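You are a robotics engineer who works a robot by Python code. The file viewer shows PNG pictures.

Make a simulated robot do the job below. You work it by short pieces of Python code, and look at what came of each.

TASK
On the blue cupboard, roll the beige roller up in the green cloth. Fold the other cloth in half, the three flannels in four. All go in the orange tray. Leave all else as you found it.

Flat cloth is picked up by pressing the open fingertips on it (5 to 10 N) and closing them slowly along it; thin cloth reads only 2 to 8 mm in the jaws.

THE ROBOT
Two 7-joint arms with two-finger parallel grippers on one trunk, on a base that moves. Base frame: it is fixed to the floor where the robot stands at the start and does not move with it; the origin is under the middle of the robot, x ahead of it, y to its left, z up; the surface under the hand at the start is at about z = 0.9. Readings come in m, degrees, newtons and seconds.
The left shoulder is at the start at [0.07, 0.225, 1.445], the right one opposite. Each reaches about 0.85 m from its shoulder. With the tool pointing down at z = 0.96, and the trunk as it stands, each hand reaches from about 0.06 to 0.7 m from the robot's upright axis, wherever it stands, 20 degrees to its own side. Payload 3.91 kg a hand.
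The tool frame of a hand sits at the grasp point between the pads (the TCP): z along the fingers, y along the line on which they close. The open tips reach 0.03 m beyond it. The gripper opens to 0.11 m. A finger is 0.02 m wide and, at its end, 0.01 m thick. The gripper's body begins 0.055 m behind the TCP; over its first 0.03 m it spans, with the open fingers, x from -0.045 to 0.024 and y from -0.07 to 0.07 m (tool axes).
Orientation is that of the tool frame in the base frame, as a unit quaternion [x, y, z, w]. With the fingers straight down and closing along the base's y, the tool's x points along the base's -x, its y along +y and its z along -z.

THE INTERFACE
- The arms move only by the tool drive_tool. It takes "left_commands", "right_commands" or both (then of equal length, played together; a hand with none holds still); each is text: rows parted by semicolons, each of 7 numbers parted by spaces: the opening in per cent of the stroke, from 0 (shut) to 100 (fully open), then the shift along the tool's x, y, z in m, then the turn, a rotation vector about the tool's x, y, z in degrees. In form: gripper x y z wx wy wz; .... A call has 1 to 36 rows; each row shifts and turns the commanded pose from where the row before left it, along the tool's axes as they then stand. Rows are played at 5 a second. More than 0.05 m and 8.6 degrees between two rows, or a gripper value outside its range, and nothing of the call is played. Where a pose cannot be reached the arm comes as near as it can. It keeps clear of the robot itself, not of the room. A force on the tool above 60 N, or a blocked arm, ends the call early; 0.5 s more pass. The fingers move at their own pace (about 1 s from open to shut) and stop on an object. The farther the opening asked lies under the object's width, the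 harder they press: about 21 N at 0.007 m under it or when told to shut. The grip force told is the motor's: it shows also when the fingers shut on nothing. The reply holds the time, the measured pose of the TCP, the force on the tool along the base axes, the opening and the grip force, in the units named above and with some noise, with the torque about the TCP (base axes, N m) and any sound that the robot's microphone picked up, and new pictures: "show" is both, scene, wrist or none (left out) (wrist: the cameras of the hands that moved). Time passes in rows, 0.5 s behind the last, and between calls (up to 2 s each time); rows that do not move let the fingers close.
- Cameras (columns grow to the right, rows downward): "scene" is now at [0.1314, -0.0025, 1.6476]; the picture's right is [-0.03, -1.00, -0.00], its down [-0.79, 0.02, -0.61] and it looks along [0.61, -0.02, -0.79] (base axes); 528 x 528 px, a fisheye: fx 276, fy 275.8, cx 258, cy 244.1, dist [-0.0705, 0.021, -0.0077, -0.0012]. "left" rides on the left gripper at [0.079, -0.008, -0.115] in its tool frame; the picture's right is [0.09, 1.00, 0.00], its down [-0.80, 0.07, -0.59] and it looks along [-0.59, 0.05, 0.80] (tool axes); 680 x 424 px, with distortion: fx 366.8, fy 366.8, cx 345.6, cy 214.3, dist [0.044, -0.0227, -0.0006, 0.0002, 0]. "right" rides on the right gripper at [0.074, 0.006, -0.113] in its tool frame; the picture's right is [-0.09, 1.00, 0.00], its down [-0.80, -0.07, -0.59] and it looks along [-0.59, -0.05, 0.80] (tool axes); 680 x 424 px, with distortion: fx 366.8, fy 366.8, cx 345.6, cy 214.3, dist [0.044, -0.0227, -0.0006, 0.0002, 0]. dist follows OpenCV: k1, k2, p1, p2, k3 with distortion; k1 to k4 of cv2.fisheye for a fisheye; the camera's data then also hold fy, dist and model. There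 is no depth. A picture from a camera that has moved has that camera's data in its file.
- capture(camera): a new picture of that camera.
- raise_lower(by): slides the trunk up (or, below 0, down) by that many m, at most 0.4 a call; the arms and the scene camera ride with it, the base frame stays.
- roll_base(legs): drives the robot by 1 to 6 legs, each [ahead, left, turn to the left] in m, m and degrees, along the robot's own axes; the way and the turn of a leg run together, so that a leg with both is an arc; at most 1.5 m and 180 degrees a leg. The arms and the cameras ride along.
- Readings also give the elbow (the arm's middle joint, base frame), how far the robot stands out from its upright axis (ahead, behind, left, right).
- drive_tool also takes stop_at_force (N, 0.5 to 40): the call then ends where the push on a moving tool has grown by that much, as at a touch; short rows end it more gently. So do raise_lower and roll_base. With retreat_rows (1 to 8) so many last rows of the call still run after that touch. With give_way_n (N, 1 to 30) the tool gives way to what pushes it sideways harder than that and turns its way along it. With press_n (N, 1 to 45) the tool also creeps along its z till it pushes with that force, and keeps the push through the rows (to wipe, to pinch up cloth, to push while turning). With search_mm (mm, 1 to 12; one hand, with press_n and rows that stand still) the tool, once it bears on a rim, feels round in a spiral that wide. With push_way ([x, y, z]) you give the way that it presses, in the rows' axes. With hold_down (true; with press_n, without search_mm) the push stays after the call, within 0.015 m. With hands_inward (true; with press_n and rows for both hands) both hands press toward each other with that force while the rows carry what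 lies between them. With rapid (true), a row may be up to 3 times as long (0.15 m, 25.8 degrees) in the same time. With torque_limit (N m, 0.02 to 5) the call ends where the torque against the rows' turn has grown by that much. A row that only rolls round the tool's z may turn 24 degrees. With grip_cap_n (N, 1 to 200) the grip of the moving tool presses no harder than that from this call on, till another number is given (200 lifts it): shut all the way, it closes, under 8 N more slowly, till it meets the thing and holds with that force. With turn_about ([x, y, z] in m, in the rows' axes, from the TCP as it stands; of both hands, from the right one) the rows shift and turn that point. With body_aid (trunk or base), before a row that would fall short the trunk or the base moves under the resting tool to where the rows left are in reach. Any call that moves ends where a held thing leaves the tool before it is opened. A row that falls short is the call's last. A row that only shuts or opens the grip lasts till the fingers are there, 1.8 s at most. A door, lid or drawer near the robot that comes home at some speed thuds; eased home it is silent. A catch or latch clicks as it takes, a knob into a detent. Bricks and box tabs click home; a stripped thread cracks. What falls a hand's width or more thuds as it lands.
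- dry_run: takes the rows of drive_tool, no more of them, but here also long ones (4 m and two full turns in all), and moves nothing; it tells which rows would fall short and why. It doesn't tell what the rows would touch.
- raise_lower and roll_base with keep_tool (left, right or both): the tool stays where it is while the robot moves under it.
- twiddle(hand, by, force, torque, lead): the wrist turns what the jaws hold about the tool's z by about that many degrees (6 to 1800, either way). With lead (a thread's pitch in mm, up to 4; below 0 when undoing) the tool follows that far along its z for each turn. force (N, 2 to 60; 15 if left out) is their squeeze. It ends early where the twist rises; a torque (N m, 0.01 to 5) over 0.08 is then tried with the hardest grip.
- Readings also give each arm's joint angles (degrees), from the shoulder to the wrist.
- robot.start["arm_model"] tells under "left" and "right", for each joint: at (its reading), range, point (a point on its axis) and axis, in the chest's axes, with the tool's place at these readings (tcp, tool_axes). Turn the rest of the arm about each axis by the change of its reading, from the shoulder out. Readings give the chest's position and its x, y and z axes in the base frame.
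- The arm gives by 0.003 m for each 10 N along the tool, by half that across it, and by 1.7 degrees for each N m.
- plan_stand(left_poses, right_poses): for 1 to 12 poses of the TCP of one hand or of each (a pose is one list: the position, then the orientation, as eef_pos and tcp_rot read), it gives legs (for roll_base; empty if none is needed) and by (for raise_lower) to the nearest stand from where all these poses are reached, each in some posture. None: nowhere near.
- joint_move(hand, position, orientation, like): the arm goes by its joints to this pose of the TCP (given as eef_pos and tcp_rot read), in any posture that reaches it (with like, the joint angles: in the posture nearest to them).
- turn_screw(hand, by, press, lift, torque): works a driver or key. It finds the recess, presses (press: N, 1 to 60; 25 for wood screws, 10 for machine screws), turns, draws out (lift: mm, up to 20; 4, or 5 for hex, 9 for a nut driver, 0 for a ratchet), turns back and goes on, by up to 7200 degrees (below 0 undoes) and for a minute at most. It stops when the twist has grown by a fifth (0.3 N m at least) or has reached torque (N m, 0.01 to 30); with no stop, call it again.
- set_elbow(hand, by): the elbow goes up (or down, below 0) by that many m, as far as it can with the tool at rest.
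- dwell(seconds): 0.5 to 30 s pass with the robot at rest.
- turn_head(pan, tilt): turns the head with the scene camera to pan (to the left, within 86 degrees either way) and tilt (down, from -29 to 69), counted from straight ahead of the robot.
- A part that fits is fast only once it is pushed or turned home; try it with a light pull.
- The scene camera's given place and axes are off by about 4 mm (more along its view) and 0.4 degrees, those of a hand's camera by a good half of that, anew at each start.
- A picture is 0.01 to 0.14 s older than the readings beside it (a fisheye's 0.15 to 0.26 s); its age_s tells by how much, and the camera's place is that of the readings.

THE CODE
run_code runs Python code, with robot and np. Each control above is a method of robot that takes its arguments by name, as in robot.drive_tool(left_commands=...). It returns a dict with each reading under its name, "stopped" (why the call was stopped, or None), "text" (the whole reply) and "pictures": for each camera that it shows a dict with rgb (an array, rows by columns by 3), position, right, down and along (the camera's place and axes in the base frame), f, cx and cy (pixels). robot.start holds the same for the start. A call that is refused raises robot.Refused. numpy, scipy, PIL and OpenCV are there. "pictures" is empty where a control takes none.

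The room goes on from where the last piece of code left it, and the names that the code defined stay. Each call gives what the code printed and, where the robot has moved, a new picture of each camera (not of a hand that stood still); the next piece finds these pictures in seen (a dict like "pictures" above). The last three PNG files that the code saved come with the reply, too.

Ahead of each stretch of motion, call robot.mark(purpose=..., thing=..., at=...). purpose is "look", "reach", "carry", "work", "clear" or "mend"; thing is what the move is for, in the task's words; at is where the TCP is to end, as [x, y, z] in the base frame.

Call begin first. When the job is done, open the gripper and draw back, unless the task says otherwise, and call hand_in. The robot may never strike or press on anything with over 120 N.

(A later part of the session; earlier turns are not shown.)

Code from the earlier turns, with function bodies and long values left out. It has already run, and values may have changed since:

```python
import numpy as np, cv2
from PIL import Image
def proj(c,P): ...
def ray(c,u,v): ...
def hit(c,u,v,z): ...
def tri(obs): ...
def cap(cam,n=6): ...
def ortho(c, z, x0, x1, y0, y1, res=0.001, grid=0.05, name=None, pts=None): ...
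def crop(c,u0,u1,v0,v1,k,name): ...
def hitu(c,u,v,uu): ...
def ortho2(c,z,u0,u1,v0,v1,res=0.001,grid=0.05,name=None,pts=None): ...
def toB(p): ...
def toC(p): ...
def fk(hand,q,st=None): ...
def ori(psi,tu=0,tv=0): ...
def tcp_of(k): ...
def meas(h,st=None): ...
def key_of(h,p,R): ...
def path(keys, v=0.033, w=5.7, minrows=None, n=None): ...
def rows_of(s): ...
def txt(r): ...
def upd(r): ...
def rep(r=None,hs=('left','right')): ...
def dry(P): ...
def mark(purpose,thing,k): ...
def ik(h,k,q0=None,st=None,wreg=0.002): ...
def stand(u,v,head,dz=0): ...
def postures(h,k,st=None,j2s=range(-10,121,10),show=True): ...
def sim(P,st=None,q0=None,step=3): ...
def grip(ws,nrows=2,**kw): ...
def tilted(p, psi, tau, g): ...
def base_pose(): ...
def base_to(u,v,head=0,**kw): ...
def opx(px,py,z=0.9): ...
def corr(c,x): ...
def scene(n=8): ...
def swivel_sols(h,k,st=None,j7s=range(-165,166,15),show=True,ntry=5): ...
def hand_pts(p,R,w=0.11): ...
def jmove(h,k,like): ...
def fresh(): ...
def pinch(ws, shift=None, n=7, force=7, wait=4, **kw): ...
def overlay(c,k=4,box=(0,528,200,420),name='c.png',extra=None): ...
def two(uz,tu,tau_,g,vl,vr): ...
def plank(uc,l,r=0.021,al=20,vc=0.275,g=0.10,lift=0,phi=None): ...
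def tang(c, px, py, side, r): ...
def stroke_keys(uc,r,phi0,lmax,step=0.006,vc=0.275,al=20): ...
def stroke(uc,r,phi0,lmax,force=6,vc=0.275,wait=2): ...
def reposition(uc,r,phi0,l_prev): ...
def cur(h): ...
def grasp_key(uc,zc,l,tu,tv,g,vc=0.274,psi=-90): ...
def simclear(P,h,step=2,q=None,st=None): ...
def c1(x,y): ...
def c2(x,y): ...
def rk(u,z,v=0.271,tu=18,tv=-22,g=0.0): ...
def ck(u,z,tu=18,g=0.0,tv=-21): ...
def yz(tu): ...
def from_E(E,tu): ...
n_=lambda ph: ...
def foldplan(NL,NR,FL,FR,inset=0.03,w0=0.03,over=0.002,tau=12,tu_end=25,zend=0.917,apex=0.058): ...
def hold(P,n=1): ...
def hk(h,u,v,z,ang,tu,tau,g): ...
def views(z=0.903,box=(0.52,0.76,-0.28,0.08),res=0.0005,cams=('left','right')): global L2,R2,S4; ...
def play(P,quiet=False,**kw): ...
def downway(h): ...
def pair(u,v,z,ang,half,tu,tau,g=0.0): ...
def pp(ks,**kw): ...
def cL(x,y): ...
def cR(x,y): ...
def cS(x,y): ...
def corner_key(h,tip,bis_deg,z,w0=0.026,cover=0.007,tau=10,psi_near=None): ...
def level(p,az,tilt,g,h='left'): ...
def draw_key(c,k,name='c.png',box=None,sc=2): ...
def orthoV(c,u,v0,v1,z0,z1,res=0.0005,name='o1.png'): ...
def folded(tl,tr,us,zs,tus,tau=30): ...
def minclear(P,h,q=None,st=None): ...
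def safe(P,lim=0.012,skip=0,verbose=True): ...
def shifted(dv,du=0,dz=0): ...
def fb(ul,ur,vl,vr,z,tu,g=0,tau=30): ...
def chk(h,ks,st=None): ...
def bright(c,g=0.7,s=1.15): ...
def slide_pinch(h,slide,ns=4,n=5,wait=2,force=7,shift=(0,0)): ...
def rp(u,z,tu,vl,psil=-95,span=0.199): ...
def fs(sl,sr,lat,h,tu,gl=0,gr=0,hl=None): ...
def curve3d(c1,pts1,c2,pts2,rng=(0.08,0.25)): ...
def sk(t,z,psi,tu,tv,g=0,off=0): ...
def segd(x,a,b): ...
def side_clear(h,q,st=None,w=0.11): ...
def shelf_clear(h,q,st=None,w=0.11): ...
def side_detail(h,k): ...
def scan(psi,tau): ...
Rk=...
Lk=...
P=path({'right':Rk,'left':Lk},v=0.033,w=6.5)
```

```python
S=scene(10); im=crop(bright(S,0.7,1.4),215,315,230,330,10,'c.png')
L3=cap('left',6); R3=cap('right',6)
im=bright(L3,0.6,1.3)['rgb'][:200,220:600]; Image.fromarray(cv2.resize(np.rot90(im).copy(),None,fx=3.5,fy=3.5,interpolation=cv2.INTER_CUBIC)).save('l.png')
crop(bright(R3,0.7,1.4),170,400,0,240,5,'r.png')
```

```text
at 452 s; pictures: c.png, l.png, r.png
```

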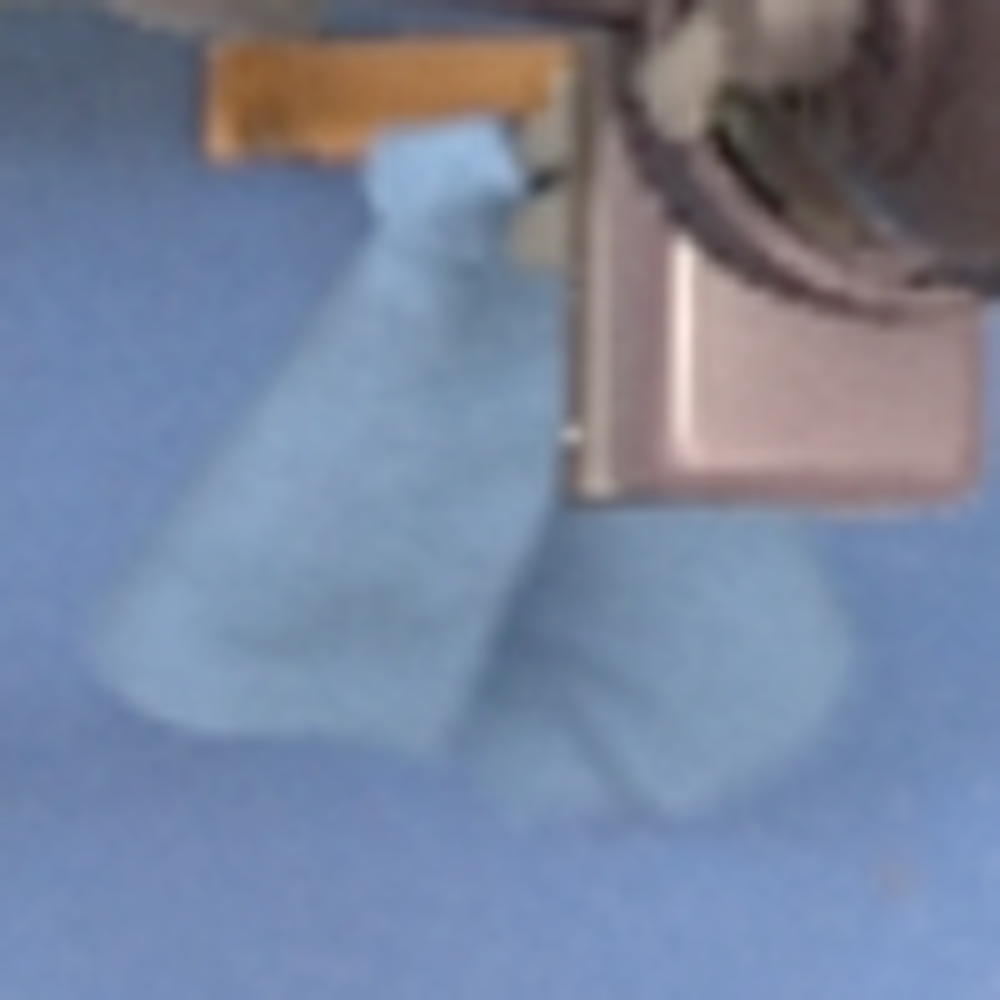

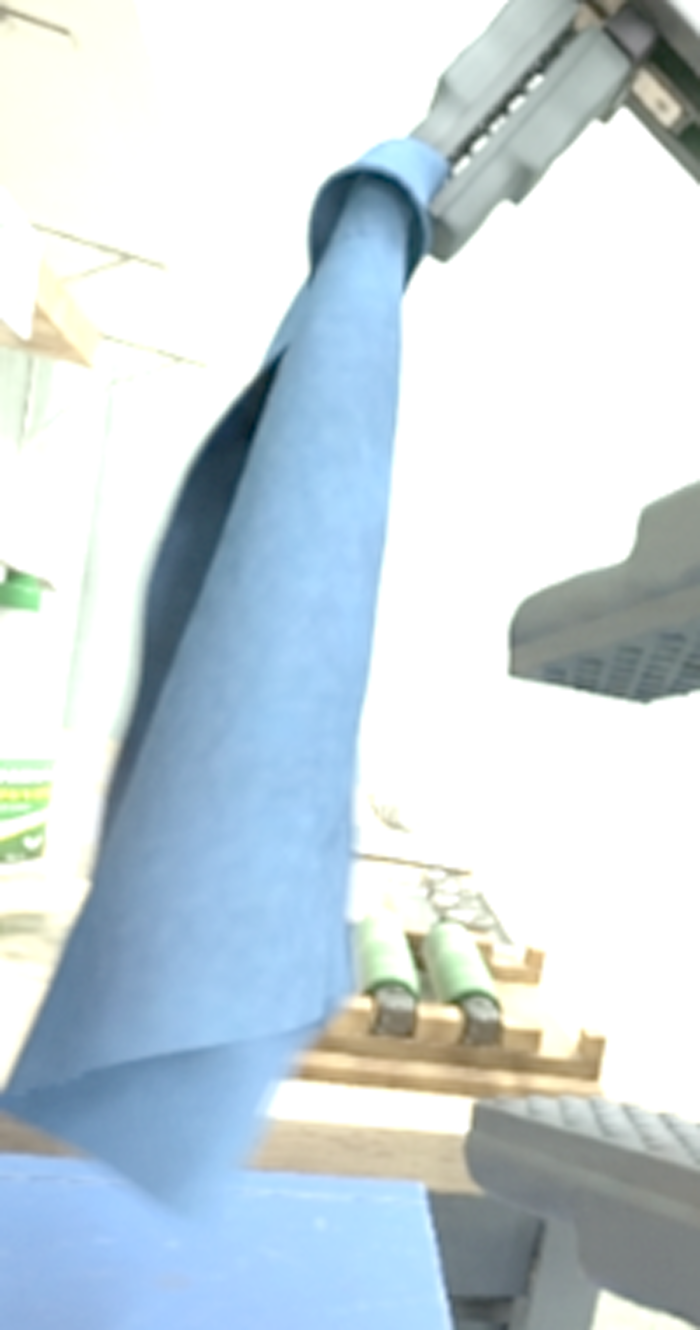

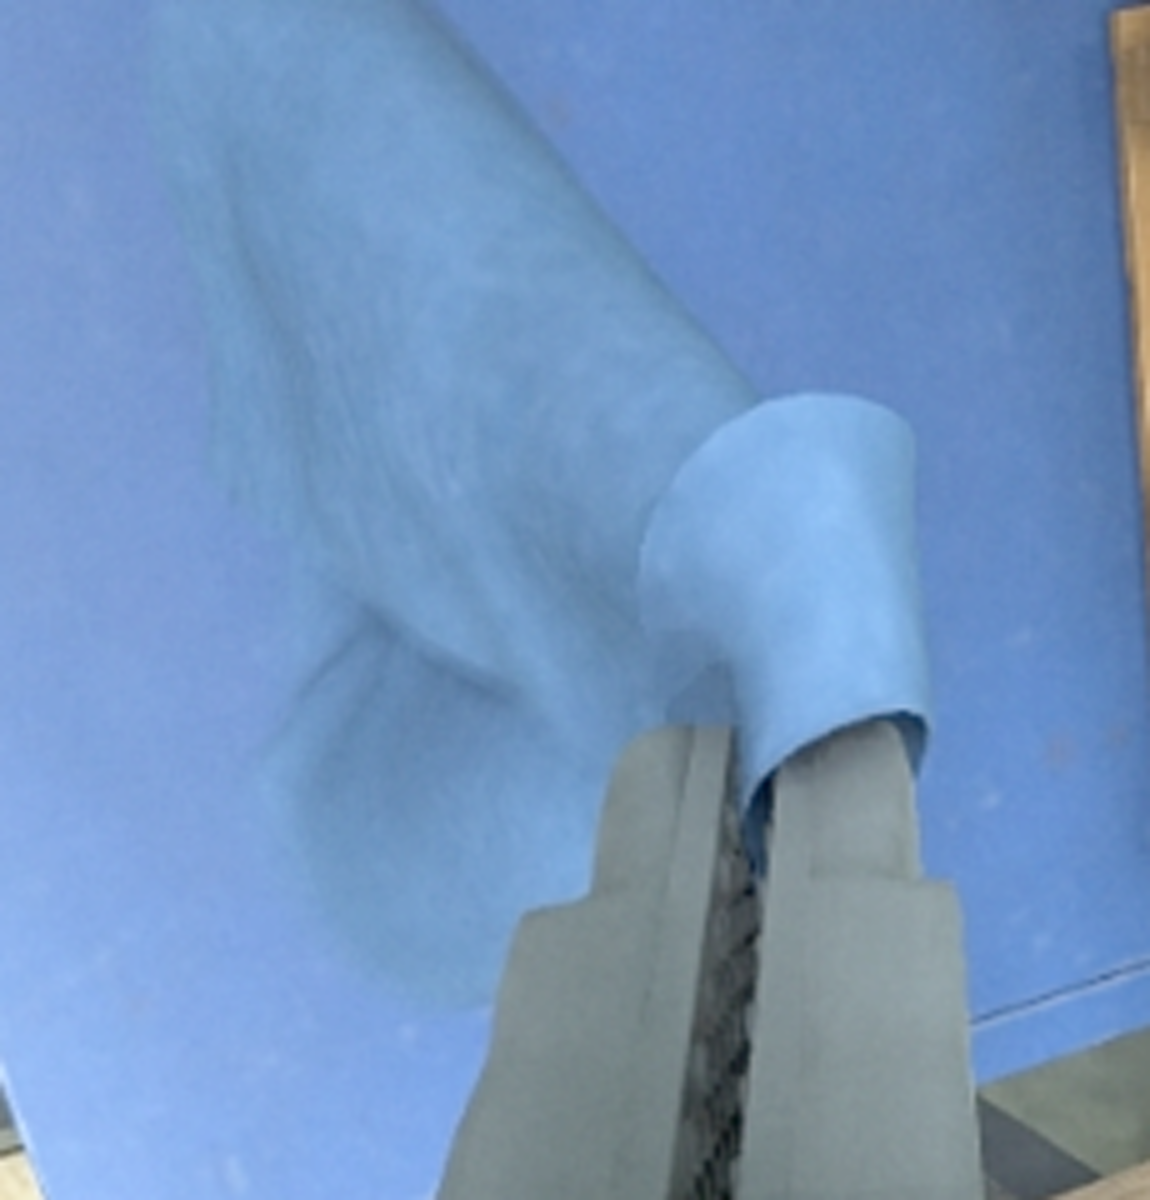

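```python
L3=cap('left',2); R3=cap('right',2); S=scene(4)
im=crop(bright(S,0.7,1.4),215,315,230,330,10,'c.png')
im=bright(L3,0.7,1.2)['rgb'][:200,220:600]; Image.fromarray(cv2.resize(np.rot90(im).copy(),None,fx=3.5,fy=3.5,interpolation=cv2.INTER_CUBIC)).save('l.png')
def enh(c,box,k,name,clip=4):
    im=c['rgb'][box[2]:box[3],box[0]:box[1]]; lab=cv2.cvtColor(im,cv2.COLOR_RGB2LAB); lab[...,0]=cv2.createCLAHE(clip,(3,3)).apply(lab[...,0])
    im=cv2.cvtColor(lab,cv2.COLOR_LAB2RGB); Image.fromarray(cv2.resize(im,None,fx=k,fy=k,interpolation=cv2.INTER_CUBIC)).save(name)
enh(R3,(170,400,0,240),4,'r.png')
```

```text
at 453 s; pictures: c.png, l.png, r.png
```

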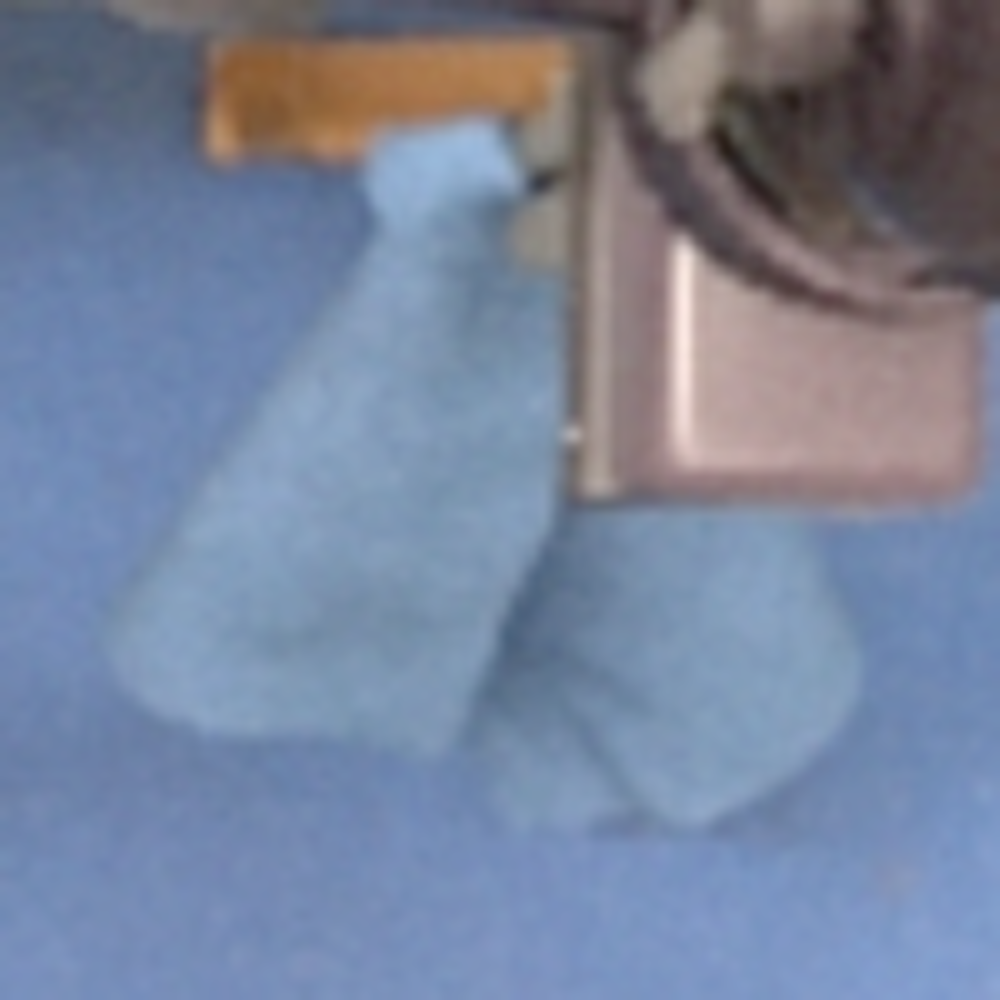

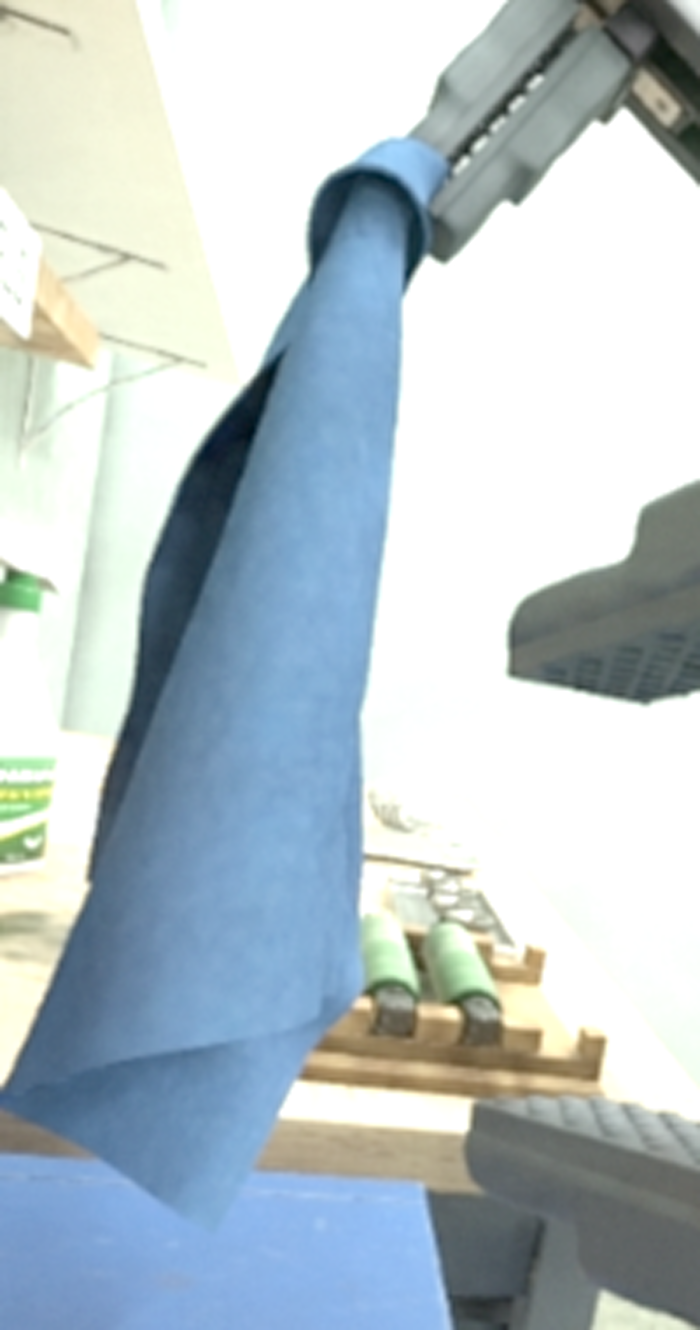

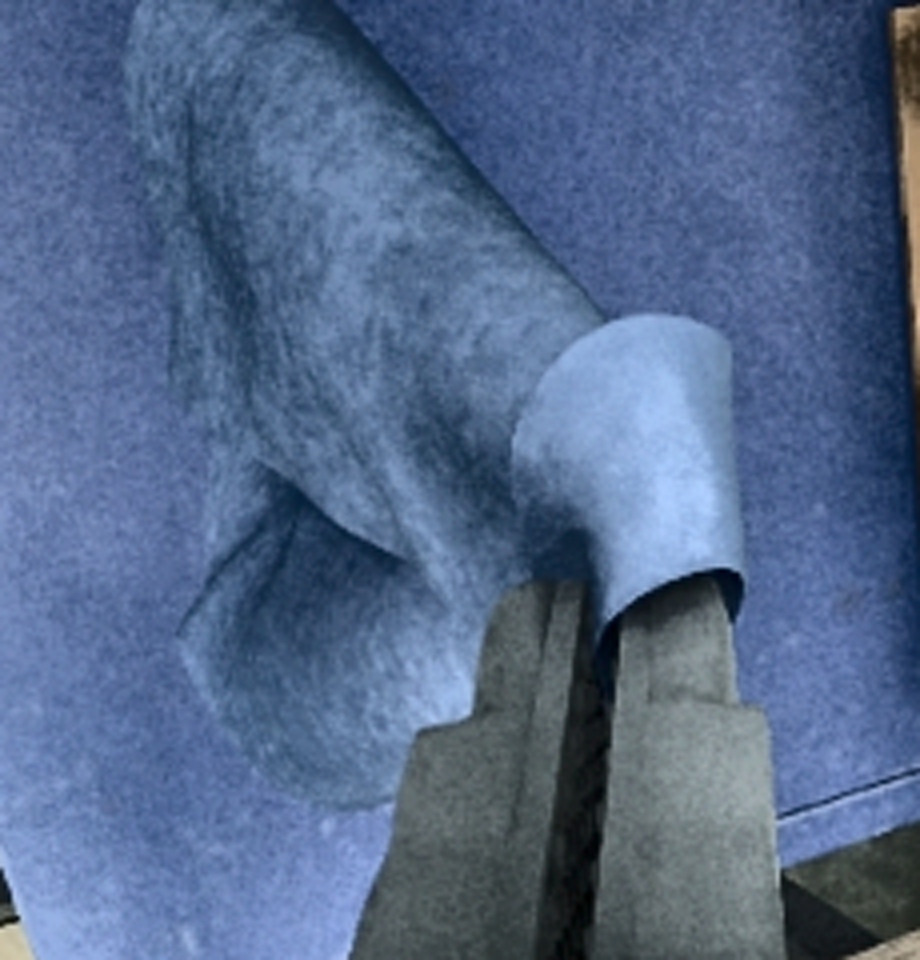

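```python
def lp(x,y): return (220+380-y/3.5-0.5, x/3.5-0.5)
def sp(x,y): return (215+x/10-0.5,230+y/10-0.5)
def rpx(x,y): return (170+x/4-0.5,y/4-0.5)
G=cur('right')[:3]
def show(n,obs):
    P_,e=tri(obs); p=toC(P_); print(n,p.round(3),e,'dist',np.linalg.norm(p-G).round(3))
show('X1',[(L3,*lp(330,1020)),(S,*sp(440,755))])
show('X2',[(L3,*lp(360,990)),(S,*sp(440,755))])
show('D1',[(L3,*lp(215,1228)),(S,*sp(510,825))])
show('D2',[(L3,*lp(215,1228)),(S,*sp(690,825))])
show('Rl',[(R3,*rpx(178,635)),(S,*sp(690,825))])
show('Rl2',[(L3,*lp(360,990)),(S,*sp(690,825))])
show('XR',[(R3,*rpx(178,410)),(S,*sp(440,755))])
print('camL',toC(L3['position']).round(3))
def hitv(c,x,y,vv):
    d=ray(c,x,y); o=toC(c['position']); d=toC(c['position']+d)-o; return o+d*(vv-o[1])/d[1]
for nm,px in(('Y',(95,885)),('Yhem',(150,580)),('Yhem2',(215,430)),('lobe',(0,1110)),('lobe edge',(95,885))):
    for vv in(0.0,-0.04,-0.08,-0.12,-0.16):
        p=hitv(L3,*lp(*px),vv); print(nm,p.round(3),np.linalg.norm(p-G).round(3))
```

```text
X1 [ 0.454 -0.058  1.048] [array([ 2.5, -3.9]), array([-0.3,  1.8])] dist 0.215
X2 [ 0.448 -0.057  1.059] [array([ 3. , -4.6]), array([-0.4,  2.2])] dist 0.206
D1 [ 0.47  -0.078  0.974] [array([ 0.5, -0.8]), array([-0.1,  0.3])] dist 0.289
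D2 [ 0.473 -0.127  0.952] [array([ 2.2, -3.7]), array([-0.3,  1.7])] dist 0.315
Rl [ 0.44  -0.114  1.04 ] [array([2.2, 3.1]), array([-1.3,  0.5])] dist 0.228
Rl2 [ 0.44  -0.117  1.04 ] [array([ 0.7, -1.2]), array([-0.1,  0.6])] dist 0.228
XR [ 0.449 -0.059  1.068] [array([-0.3, -0.7]), array([ 0.3, -0.1])] dist 0.196
camL [0.473 0.306 1.157]
Y [0.506 0.    1.088] 0.194
Y [ 0.51  -0.04   1.079] 0.192
Y [ 0.515 -0.08   1.07 ] 0.199
Y [ 0.519 -0.12   1.061] 0.214
Y [ 0.523 -0.16   1.052] 0.235
Yhem [0.504 0.    1.155] 0.137
Yhem [ 0.508 -0.04   1.154] 0.122
Yhem [ 0.512 -0.08   1.154] 0.119
Yhem [ 0.516 -0.12   1.154] 0.129
Yhem [ 0.521 -0.16   1.153] 0.149
Yhem2 [0.496 0.    1.188] 0.111
Yhem2 [ 0.499 -0.04   1.192] 0.086
Yhem2 [ 0.502 -0.08   1.196] 0.077
Yhem2 [ 0.505 -0.12   1.2  ] 0.087
Yhem2 [ 0.509 -0.16   1.204] 0.112
lobe [0.517 0.    1.035] 0.245
lobe [ 0.523 -0.04   1.019] 0.253
lobe [ 0.529 -0.08   1.003] 0.267
lobe [ 0.535 -0.12   0.988] 0.288
lobe [ 0.541 -0.16   0.972] 0.313
lobe edge [0.506 0.    1.088] 0.194
lobe edge [ 0.51  -0.04   1.079] 0.192
lobe edge [ 0.515 -0.08   1.07 ] 0.199
lobe edge [ 0.519 -0.12   1.061] 0.214
lobe edge [ 0.523 -0.16   1.052] 0.235
at 453 s; pictures: none, as the robot has not moved
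```

```python
L_before=L3; R_before=cur('right').copy()
rk=[0.465,-0.075,1.26,322,27,14,0]
lk=tilted([0.478,0.075,1.092],-75,82,0.05)
lg=tilted([0.512,-0.06,1.09],-75,82,0.05)
chk('right',[rk]); chk('left',[lk,lg])
P=path({'right':[rk],'left':[lk]},w=6.5); print(len(P['left'])); print(safe(P))
```

```text
[  0.465  -0.075   1.26  322.     27.     14.      0.   ] [ 138.   29. -118.  136.  -52.   -3. -126.] 0.0 clr 0.115 [[0.31, -0.4, 1.64], [0.34, -0.14, 1.52]]
[  0.478   0.075   1.092 -75.     21.223 -79.206   0.05 ] [  58.   68. -112.  101.   19.   41.   55.] 0.0 clr 0.116 [[0.23, 0.45, 1.37], [0.37, 0.32, 1.16]]
[  0.512  -0.06    1.09  -75.     21.223 -79.206   0.05 ] [  57.   49. -108.   97.   18.   25.   56.] 0.0 clr 0.101 [[0.3, 0.4, 1.33], [0.41, 0.21, 1.15]]
15
right min clearance 0.115 at 22/29 ikerr 0.00 qend [ 138.   29. -118.  136.  -52.   -3. -126.]
left min clearance 0.100 at 0/29 ikerr 0.00 qend [  63.   67. -119.  101.   23.   41.   57.]
14 rows: every row is in reach
True
at 453 s; pictures: scene
```

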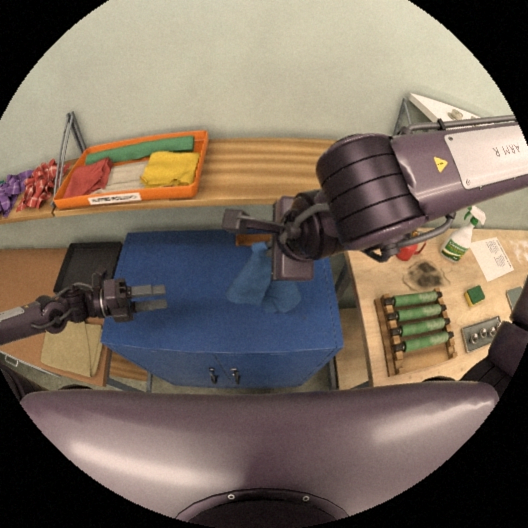

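```python
mark('reach','blue flannel',lk)
r=play(P)
for i in range(8): robot.capture(camera='scene')
L3=cap('left',2); R3=cap('right',2); S=scene(3)
crop(bright(S,0.7,1.4),195,315,220,330,8,'c.png')
enh(L3,(140,540,0,260),3,'l.png',2.5)
enh(R3,(150,450,0,240),4,'r.png',3)
```

```text
right tip [  0.4646  -0.0755   1.26   321.9396  26.9673  13.764 ] w 0.0026 gf 20.8 F [-2.7  0.3  4.1] q [138.0, 29.0, -117.4, 137.1, -52.7, -3.1, -125.1] elb [ 0.314 -0.4    1.642]
left tip [  0.478    0.0749   1.0916 -75.4328  20.8032 -79.3337] w 0.0496 gf 0.0 F [1.4 1.6 1.7] q [59.2, 68.6, -113.7, 101.2, 20.0, 41.6, 54.4] elb [0.228 0.452 1.375]
t 455.8 stopped: None
  > left joints allow a turn about the tool's z of: [240.0, -120.0]
  > right joints allow a turn about the tool's z of: [300.0, -50.0]
  > stops so far: 2, the hardest at 84 N
at 457 s; pictures: scene, right, left, c.png, l.png, r.png
```

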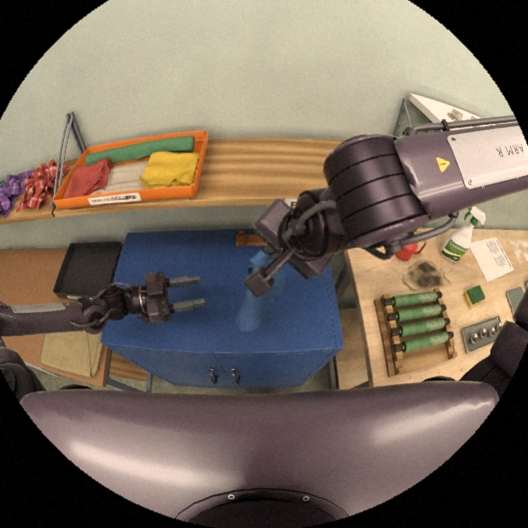

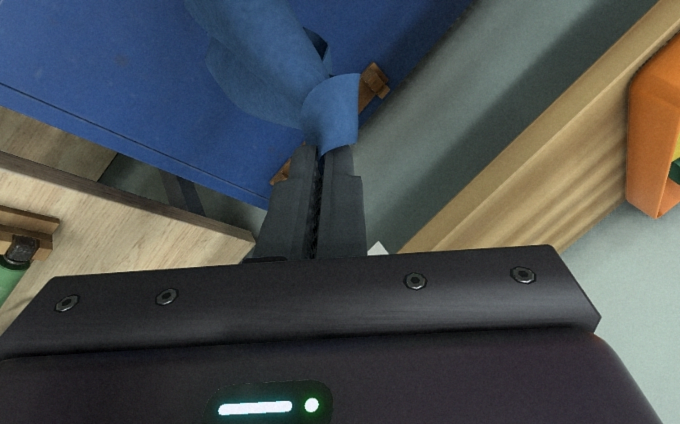

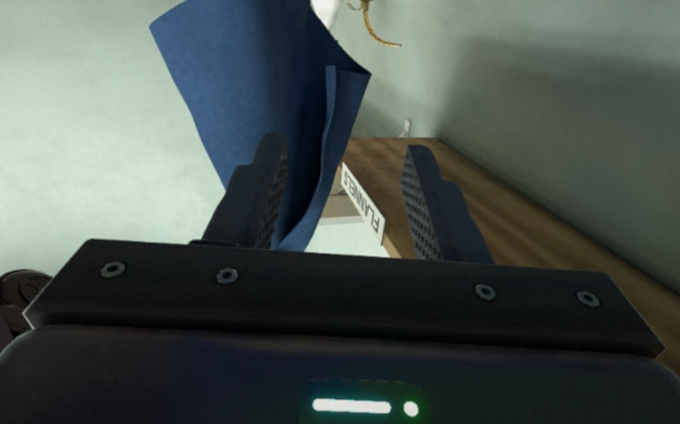

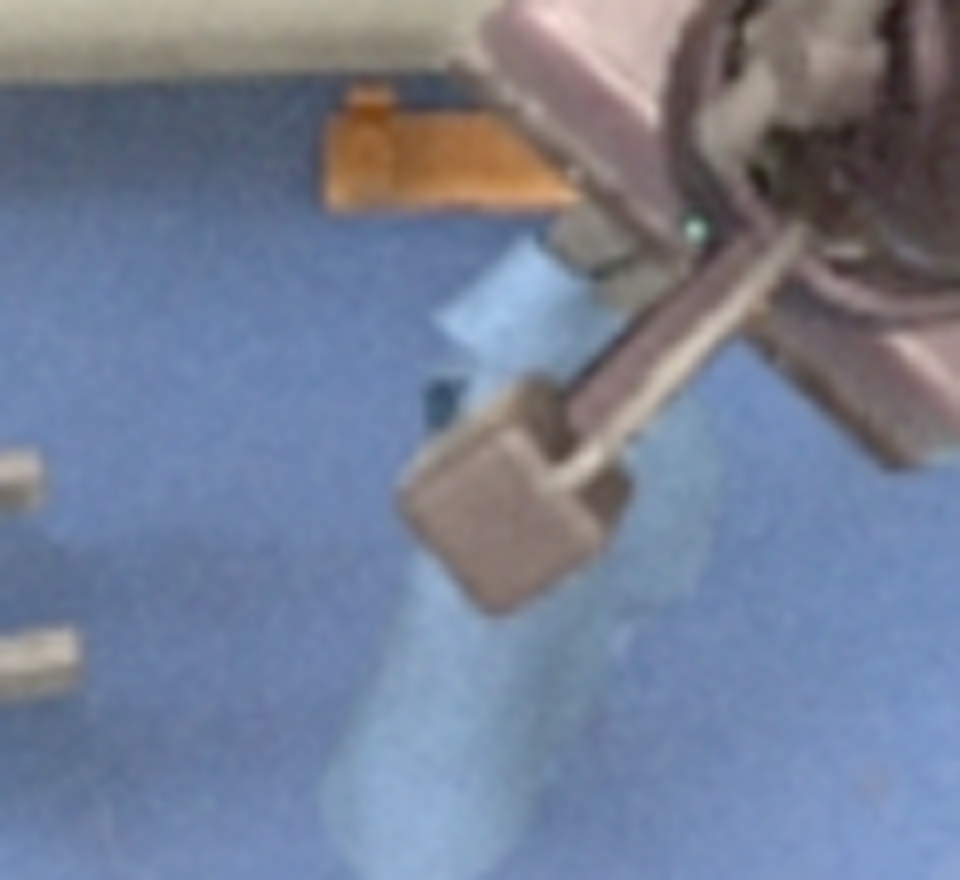

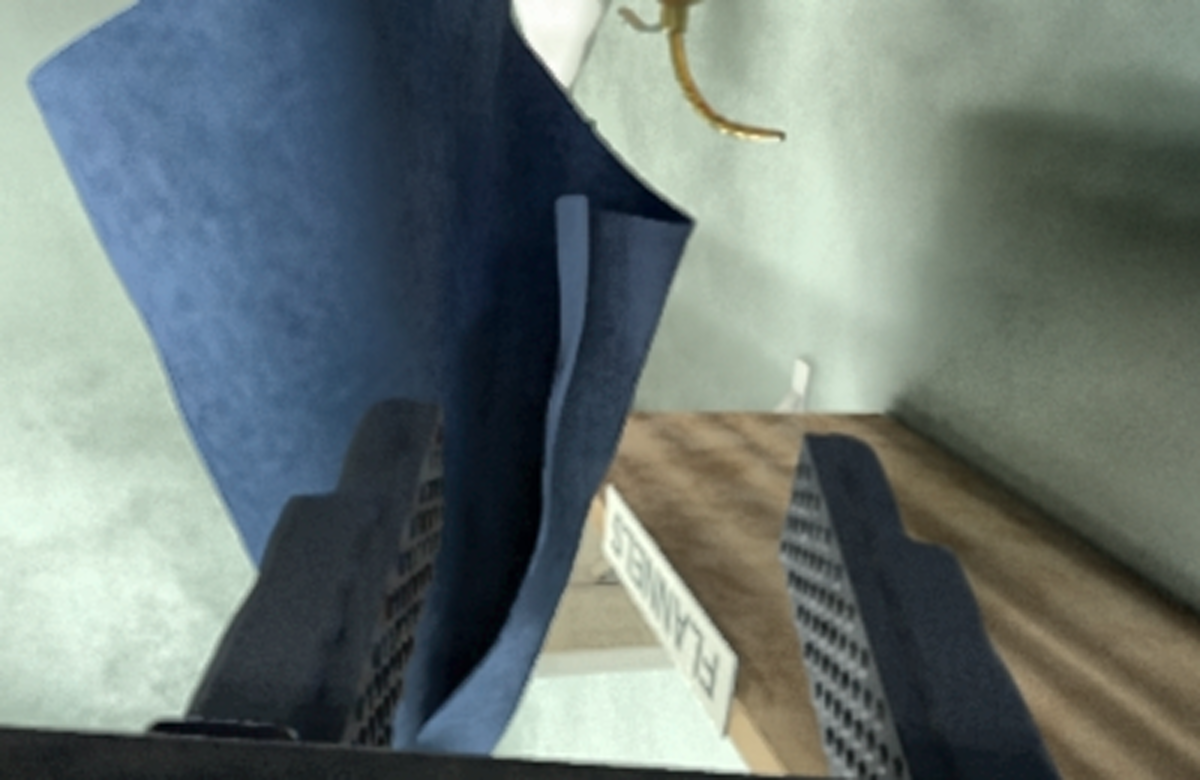

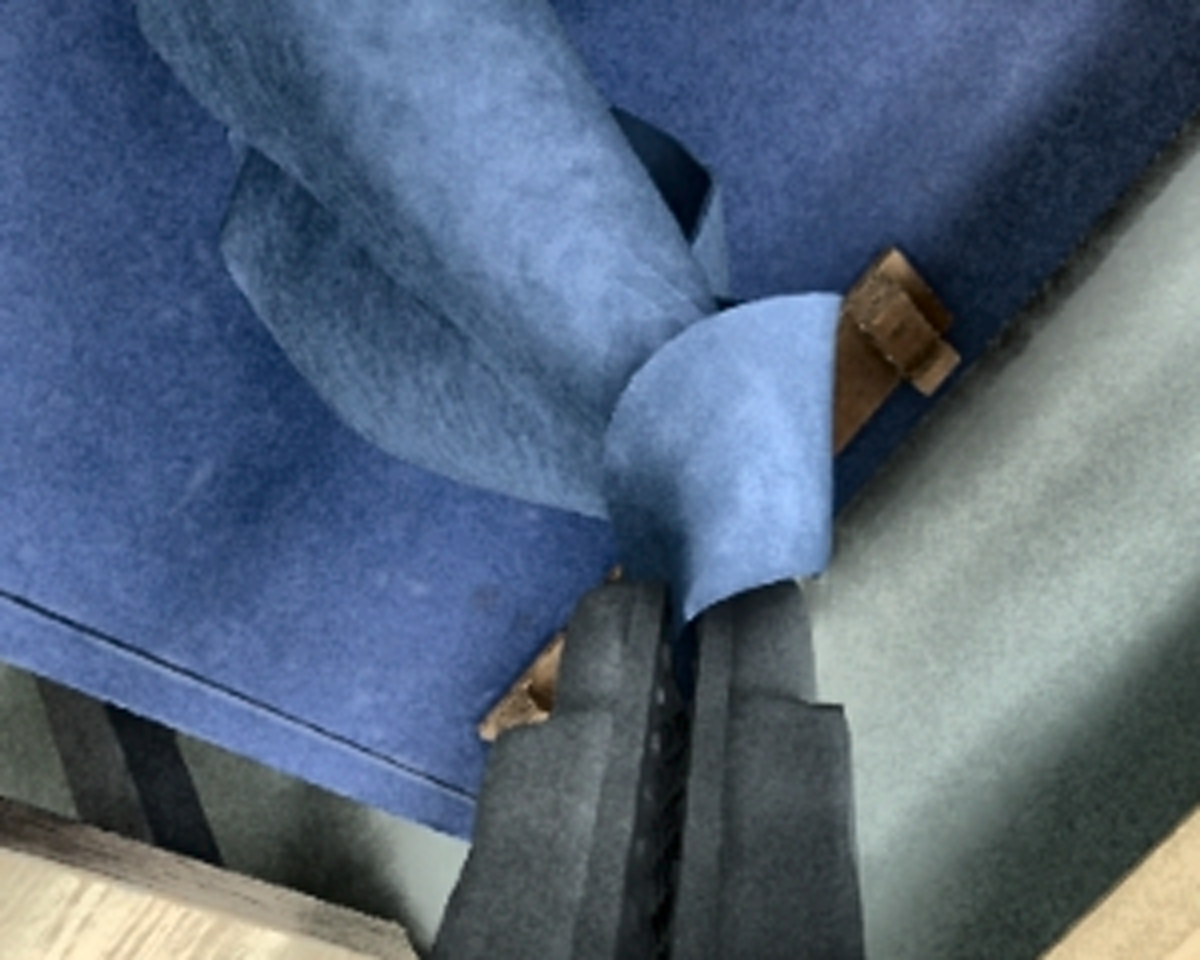

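```python
def l3(x,y): return (140+x/3-0.5,y/3-0.5)
def r4(x,y): return (150+x/4-0.5,y/4-0.5)
def s8(x,y): return (195+x/8-0.5,220+y/8-0.5)
hem=np.array([(556,197),(559,260),(562,330),(552,380),(545,430),(543,480),(540,540),(525,590),(500,640),(460,690),(420,735)],float)
t=np.linspace(0,len(hem)-1,120); hem=np.c_[np.interp(t,range(len(hem)),hem[:,0]),np.interp(t,range(len(hem)),hem[:,1])]
G=cur('right')[:3]
for nm,c,px in(('r1',R3,r4(710,182)),('r2',R3,r4(660,132)),('r3',R3,r4(612,108)),('r0',R3,r4(692,240)),('s1',S,s8(428,383)),('s2',S,s8(426,428))):
    best=None
    for h in hem:
        P_,e=tri([(L3,*l3(*h)),(c,*px)]); er=np.abs(e).sum()
        if best is None or er<best[0]: best=(er,toC(P_),h)
    print(nm,round(best[0],1),best[1].round(4),best[2].round(),np.linalg.norm(best[1]-G).round(3))
for vv in(-0.03,-0.045,-0.06,-0.075):
    p=hitv(L3,*l3(556,197),vv); print('Y',p.round(4),np.linalg.norm(p-G).round(3),'R px',proj(R3,toB(p)).round(),'S px',proj(S,toB(p)).round(1))
for nm,px in(('strip end',(588,197)),('fold',(693,222)),('lobe',(30,78))):
    for vv in(-0.02,-0.05,-0.08,-0.11): p=hitv(L3,*l3(*px),vv); print(nm,p.round(3),np.linalg.norm(p-G).round(3))
```

```text
r1 0.0 [ 0.462  -0.039   1.2077] [423. 731.] 0.064
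r2 0.4 [ 0.4915 -0.0356  1.1444] [541. 523.] 0.125
r3 0.0 [ 0.4917 -0.0377  1.1285] [544. 461.] 0.14
r0 0.1 [ 0.486  -0.0446  1.1776] [509. 622.] 0.091
s1 0.1 [ 0.4826 -0.0381  1.1792] [500. 639.] 0.091
s2 0.3 [ 0.4915 -0.0365  1.1432] [541. 518.] 0.126
Y [ 0.4895 -0.03    1.066 ] 0.201 R px [273. -14.] S px [245.9 290.6]
Y [ 0.4929 -0.045   1.0678] 0.197 R px [265.   7.] S px [252.2 288.8]
Y [ 0.4964 -0.06    1.0696] 0.194 R px [258.  27.] S px [258.5 287. ]
Y [ 0.4999 -0.075   1.0715] 0.192 R px [250.  47.] S px [264.8 285.2]
strip end [ 0.494 -0.02   1.064] 0.205
strip end [ 0.502 -0.05   1.068] 0.197
strip end [ 0.51  -0.08   1.072] 0.194
strip end [ 0.517 -0.11   1.075] 0.195
fold [ 0.518 -0.02   1.068] 0.207
fold [ 0.529 -0.05   1.072] 0.2
fold [ 0.539 -0.08   1.076] 0.198
fold [ 0.55 -0.11  1.08] 0.202
lobe [ 0.391 -0.02   1.051] 0.228
lobe [ 0.386 -0.05   1.053] 0.223
lobe [ 0.381 -0.08   1.055] 0.222
lobe [ 0.376 -0.11   1.057] 0.224
at 457 s; pictures: none, as the robot has not moved
```

```python
l1=tilted([0.495,-0.02,1.088],-75,82,0.042)
lg=tilted([0.5064,-0.063,1.082],-75,82,0.04)
P=path({'left':[l1,lg]},v=[0.025,0.014])
mark('reach','blue flannel',lg)
if safe(P):
    r=play(P)
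    L3=cap('left',2); R3=cap('right',2)
    enh(L3,(140,540,0,260),3,'l.png',2.5)
    enh(R3,(150,450,0,240),4,'r.png',3)
```

```text
left min clearance 0.110 at 12/17 ikerr 0.00 qend [  57.   48. -110.   97.   20.   25.   56.]
8 rows: every row is in reach
left tip [  0.5063  -0.0634   1.0822 -74.5482  21.7674 -79.1458] w 0.0405 gf 0.1 F [-0.4 -0.6  0.2] q [57.2, 48.8, -110.5, 98.0, 20.7, 24.2, 55.9] elb [0.298 0.393 1.326]
t 459.0 stopped: None
  > left joints allow a turn about the tool's z of: [240.0, -170.0]
  > stops so far: 2, the hardest at 84 N
at 460 s; pictures: scene, left, l.png, r.png
```

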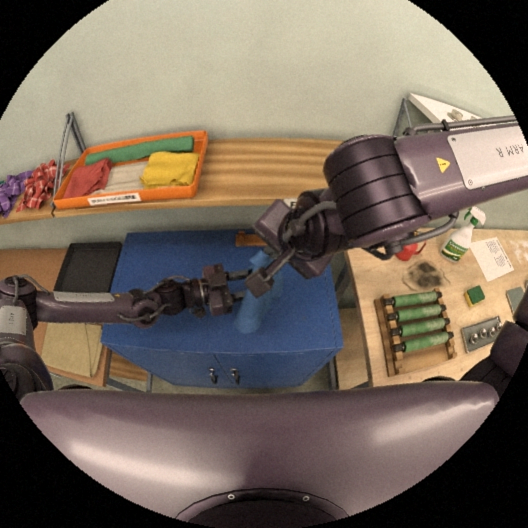

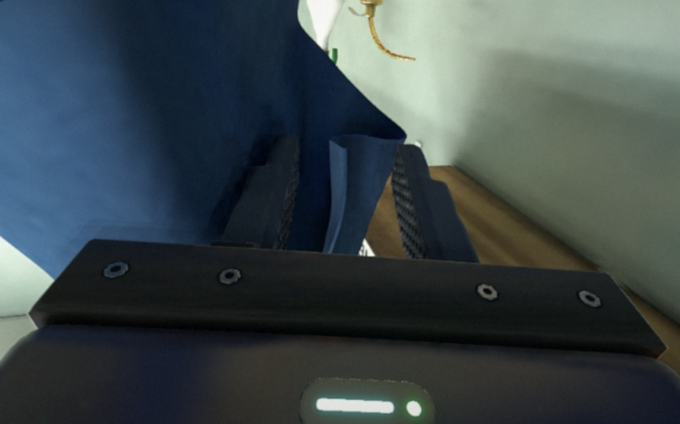

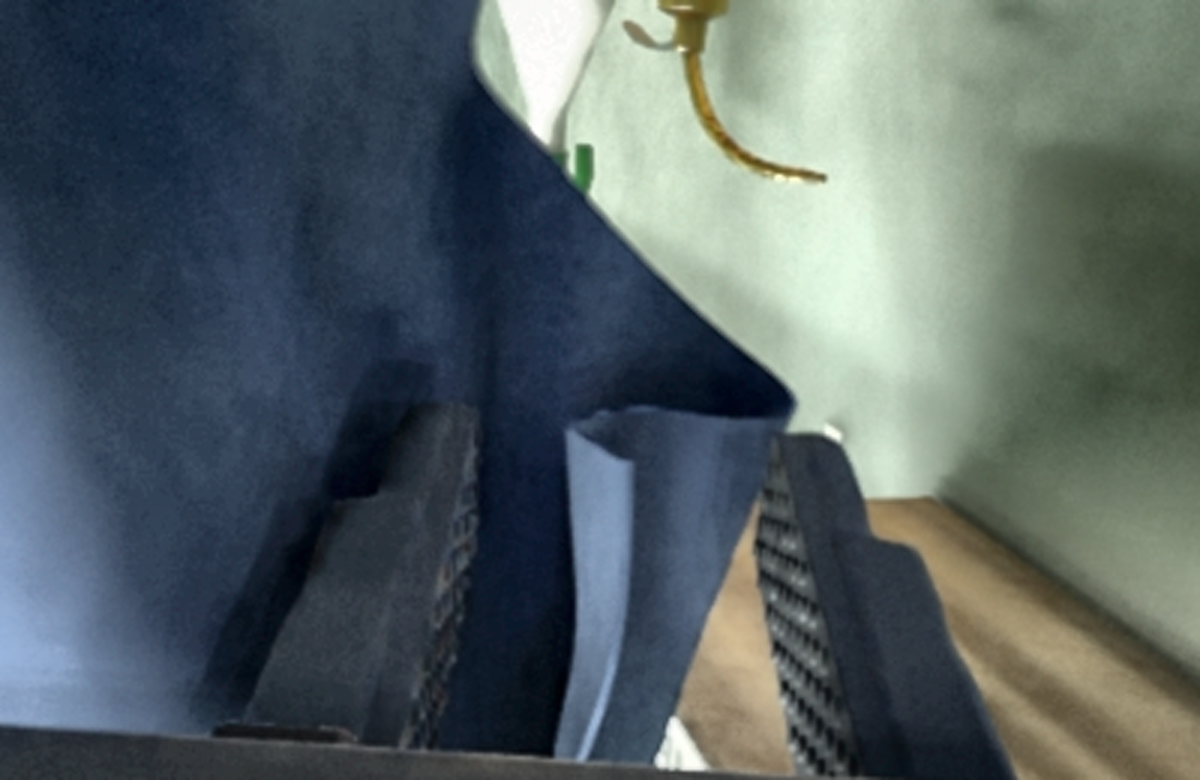

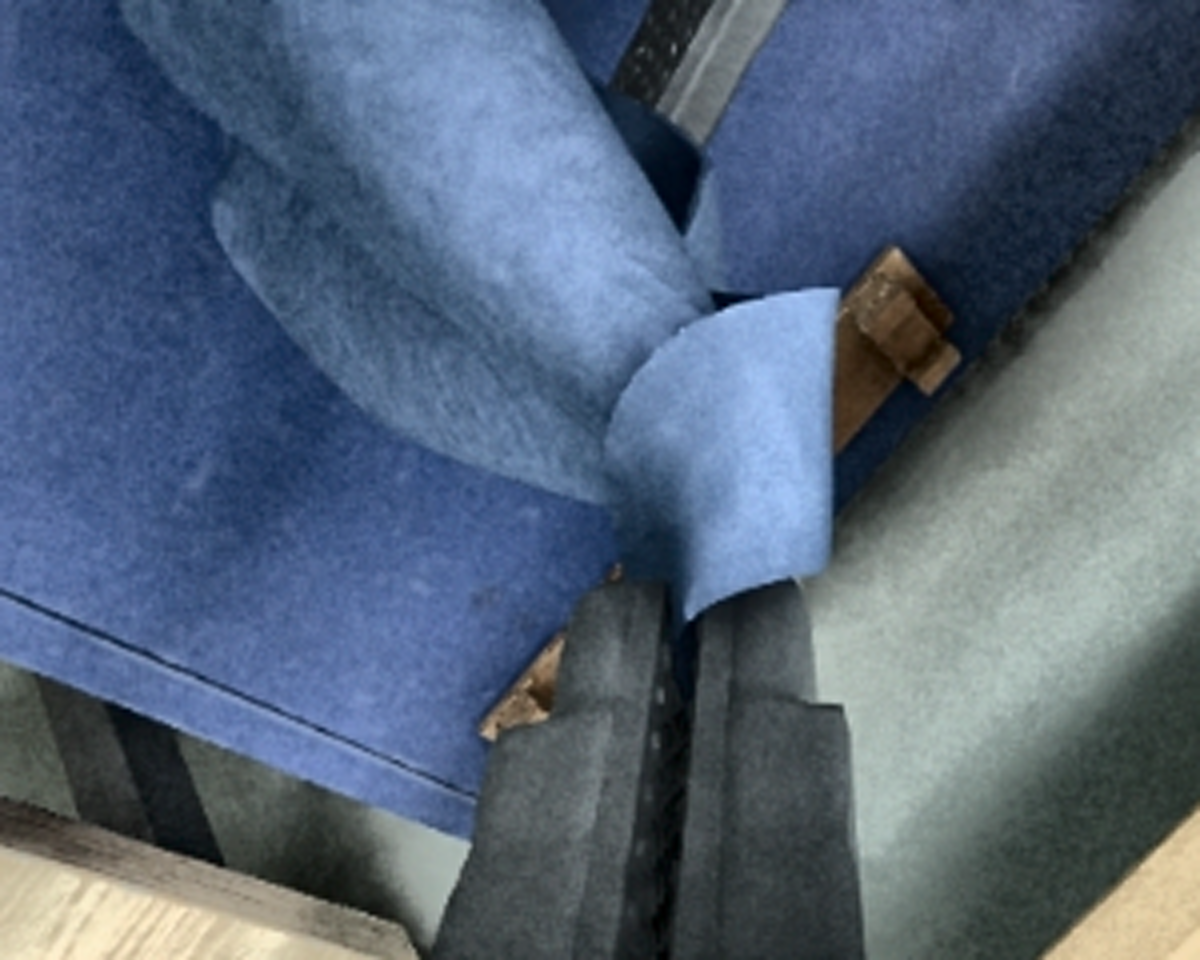

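```python
p,R=tcp_of(cur('left'))
for nm,px in(('corner',(632,461)),('bend',(567,430)),('hem',(625,600)),('hem2',(585,755))):
    for vv in(-0.03,-0.04,-0.05,-0.06):
        q=hitv(L3,*l3(*px),vv); print(nm,q.round(4),'tool',(R.T@(q-p)).round(4))
```

```text
corner [ 0.4955 -0.03    1.0665] tool [ 0.0204 -0.0015 -0.0026]
corner [ 0.4988 -0.04    1.0701] tool [ 0.0154 -0.0009  0.0074]
corner [ 0.5022 -0.05    1.0737] tool [ 0.0103 -0.0004  0.0173]
corner [ 0.5056 -0.06    1.0773] tool [0.0053 0.0002 0.0272]
bend [ 0.4877 -0.03    1.0629] tool [ 0.0242 -0.009  -0.0041]
bend [ 0.4904 -0.04    1.0662] tool [ 0.0195 -0.0091  0.0057]
bend [ 0.4931 -0.05    1.0695] tool [ 0.0149 -0.0091  0.0155]
bend [ 0.4958 -0.06    1.0728] tool [ 0.0102 -0.0092  0.0253]
hem [ 0.4963 -0.03    1.0839] tool [ 0.0031 -0.0007 -0.0048]
hem [ 0.4998 -0.04    1.089 ] tool [-0.0034 -0.0001  0.005 ]
hem [ 0.5032 -0.05    1.0942] tool [-0.01    0.0006  0.0147]
hem [ 0.5066 -0.06    1.0994] tool [-0.0166  0.0012  0.0245]
hem2 [ 0.4931 -0.03    1.1059] tool [-0.0186 -0.0039 -0.0086]
hem2 [ 0.4962 -0.04    1.1131] tool [-0.0271 -0.0035  0.0007]
hem2 [ 0.4994 -0.05    1.1202] tool [-0.0356 -0.0031  0.0101]
hem2 [ 0.5025 -0.06    1.1273] tool [-0.0442 -0.0028  0.0195]
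at 460 s; pictures: none, as the robot has not moved
```

```python
k=cur('left'); s=[k.copy() for i in range(6)]
for i,w in enumerate([0.04,0.028,0.016,0.006,0,0]): s[i][6]=w
r=play({'left':np.array(s)})
L3=cap('left',2); enh(L3,(140,540,0,260),3,'l.png',2.5)
```

```text
left tip [  0.5068  -0.0628   1.0823 -74.7157  21.944  -79.3279] w 0.002 gf 21.3 F [ 2.  -1.1  0. ] q [57.0, 48.8, -110.3, 97.8, 20.9, 24.5, 55.8] elb [0.298 0.393 1.326]
t 462.8 stopped: None
  > left joints allow a turn about the tool's z of: [240.0, -170.0]
  > stops so far: 2, the hardest at 84 N
at 463 s; pictures: scene, left, l.png
```

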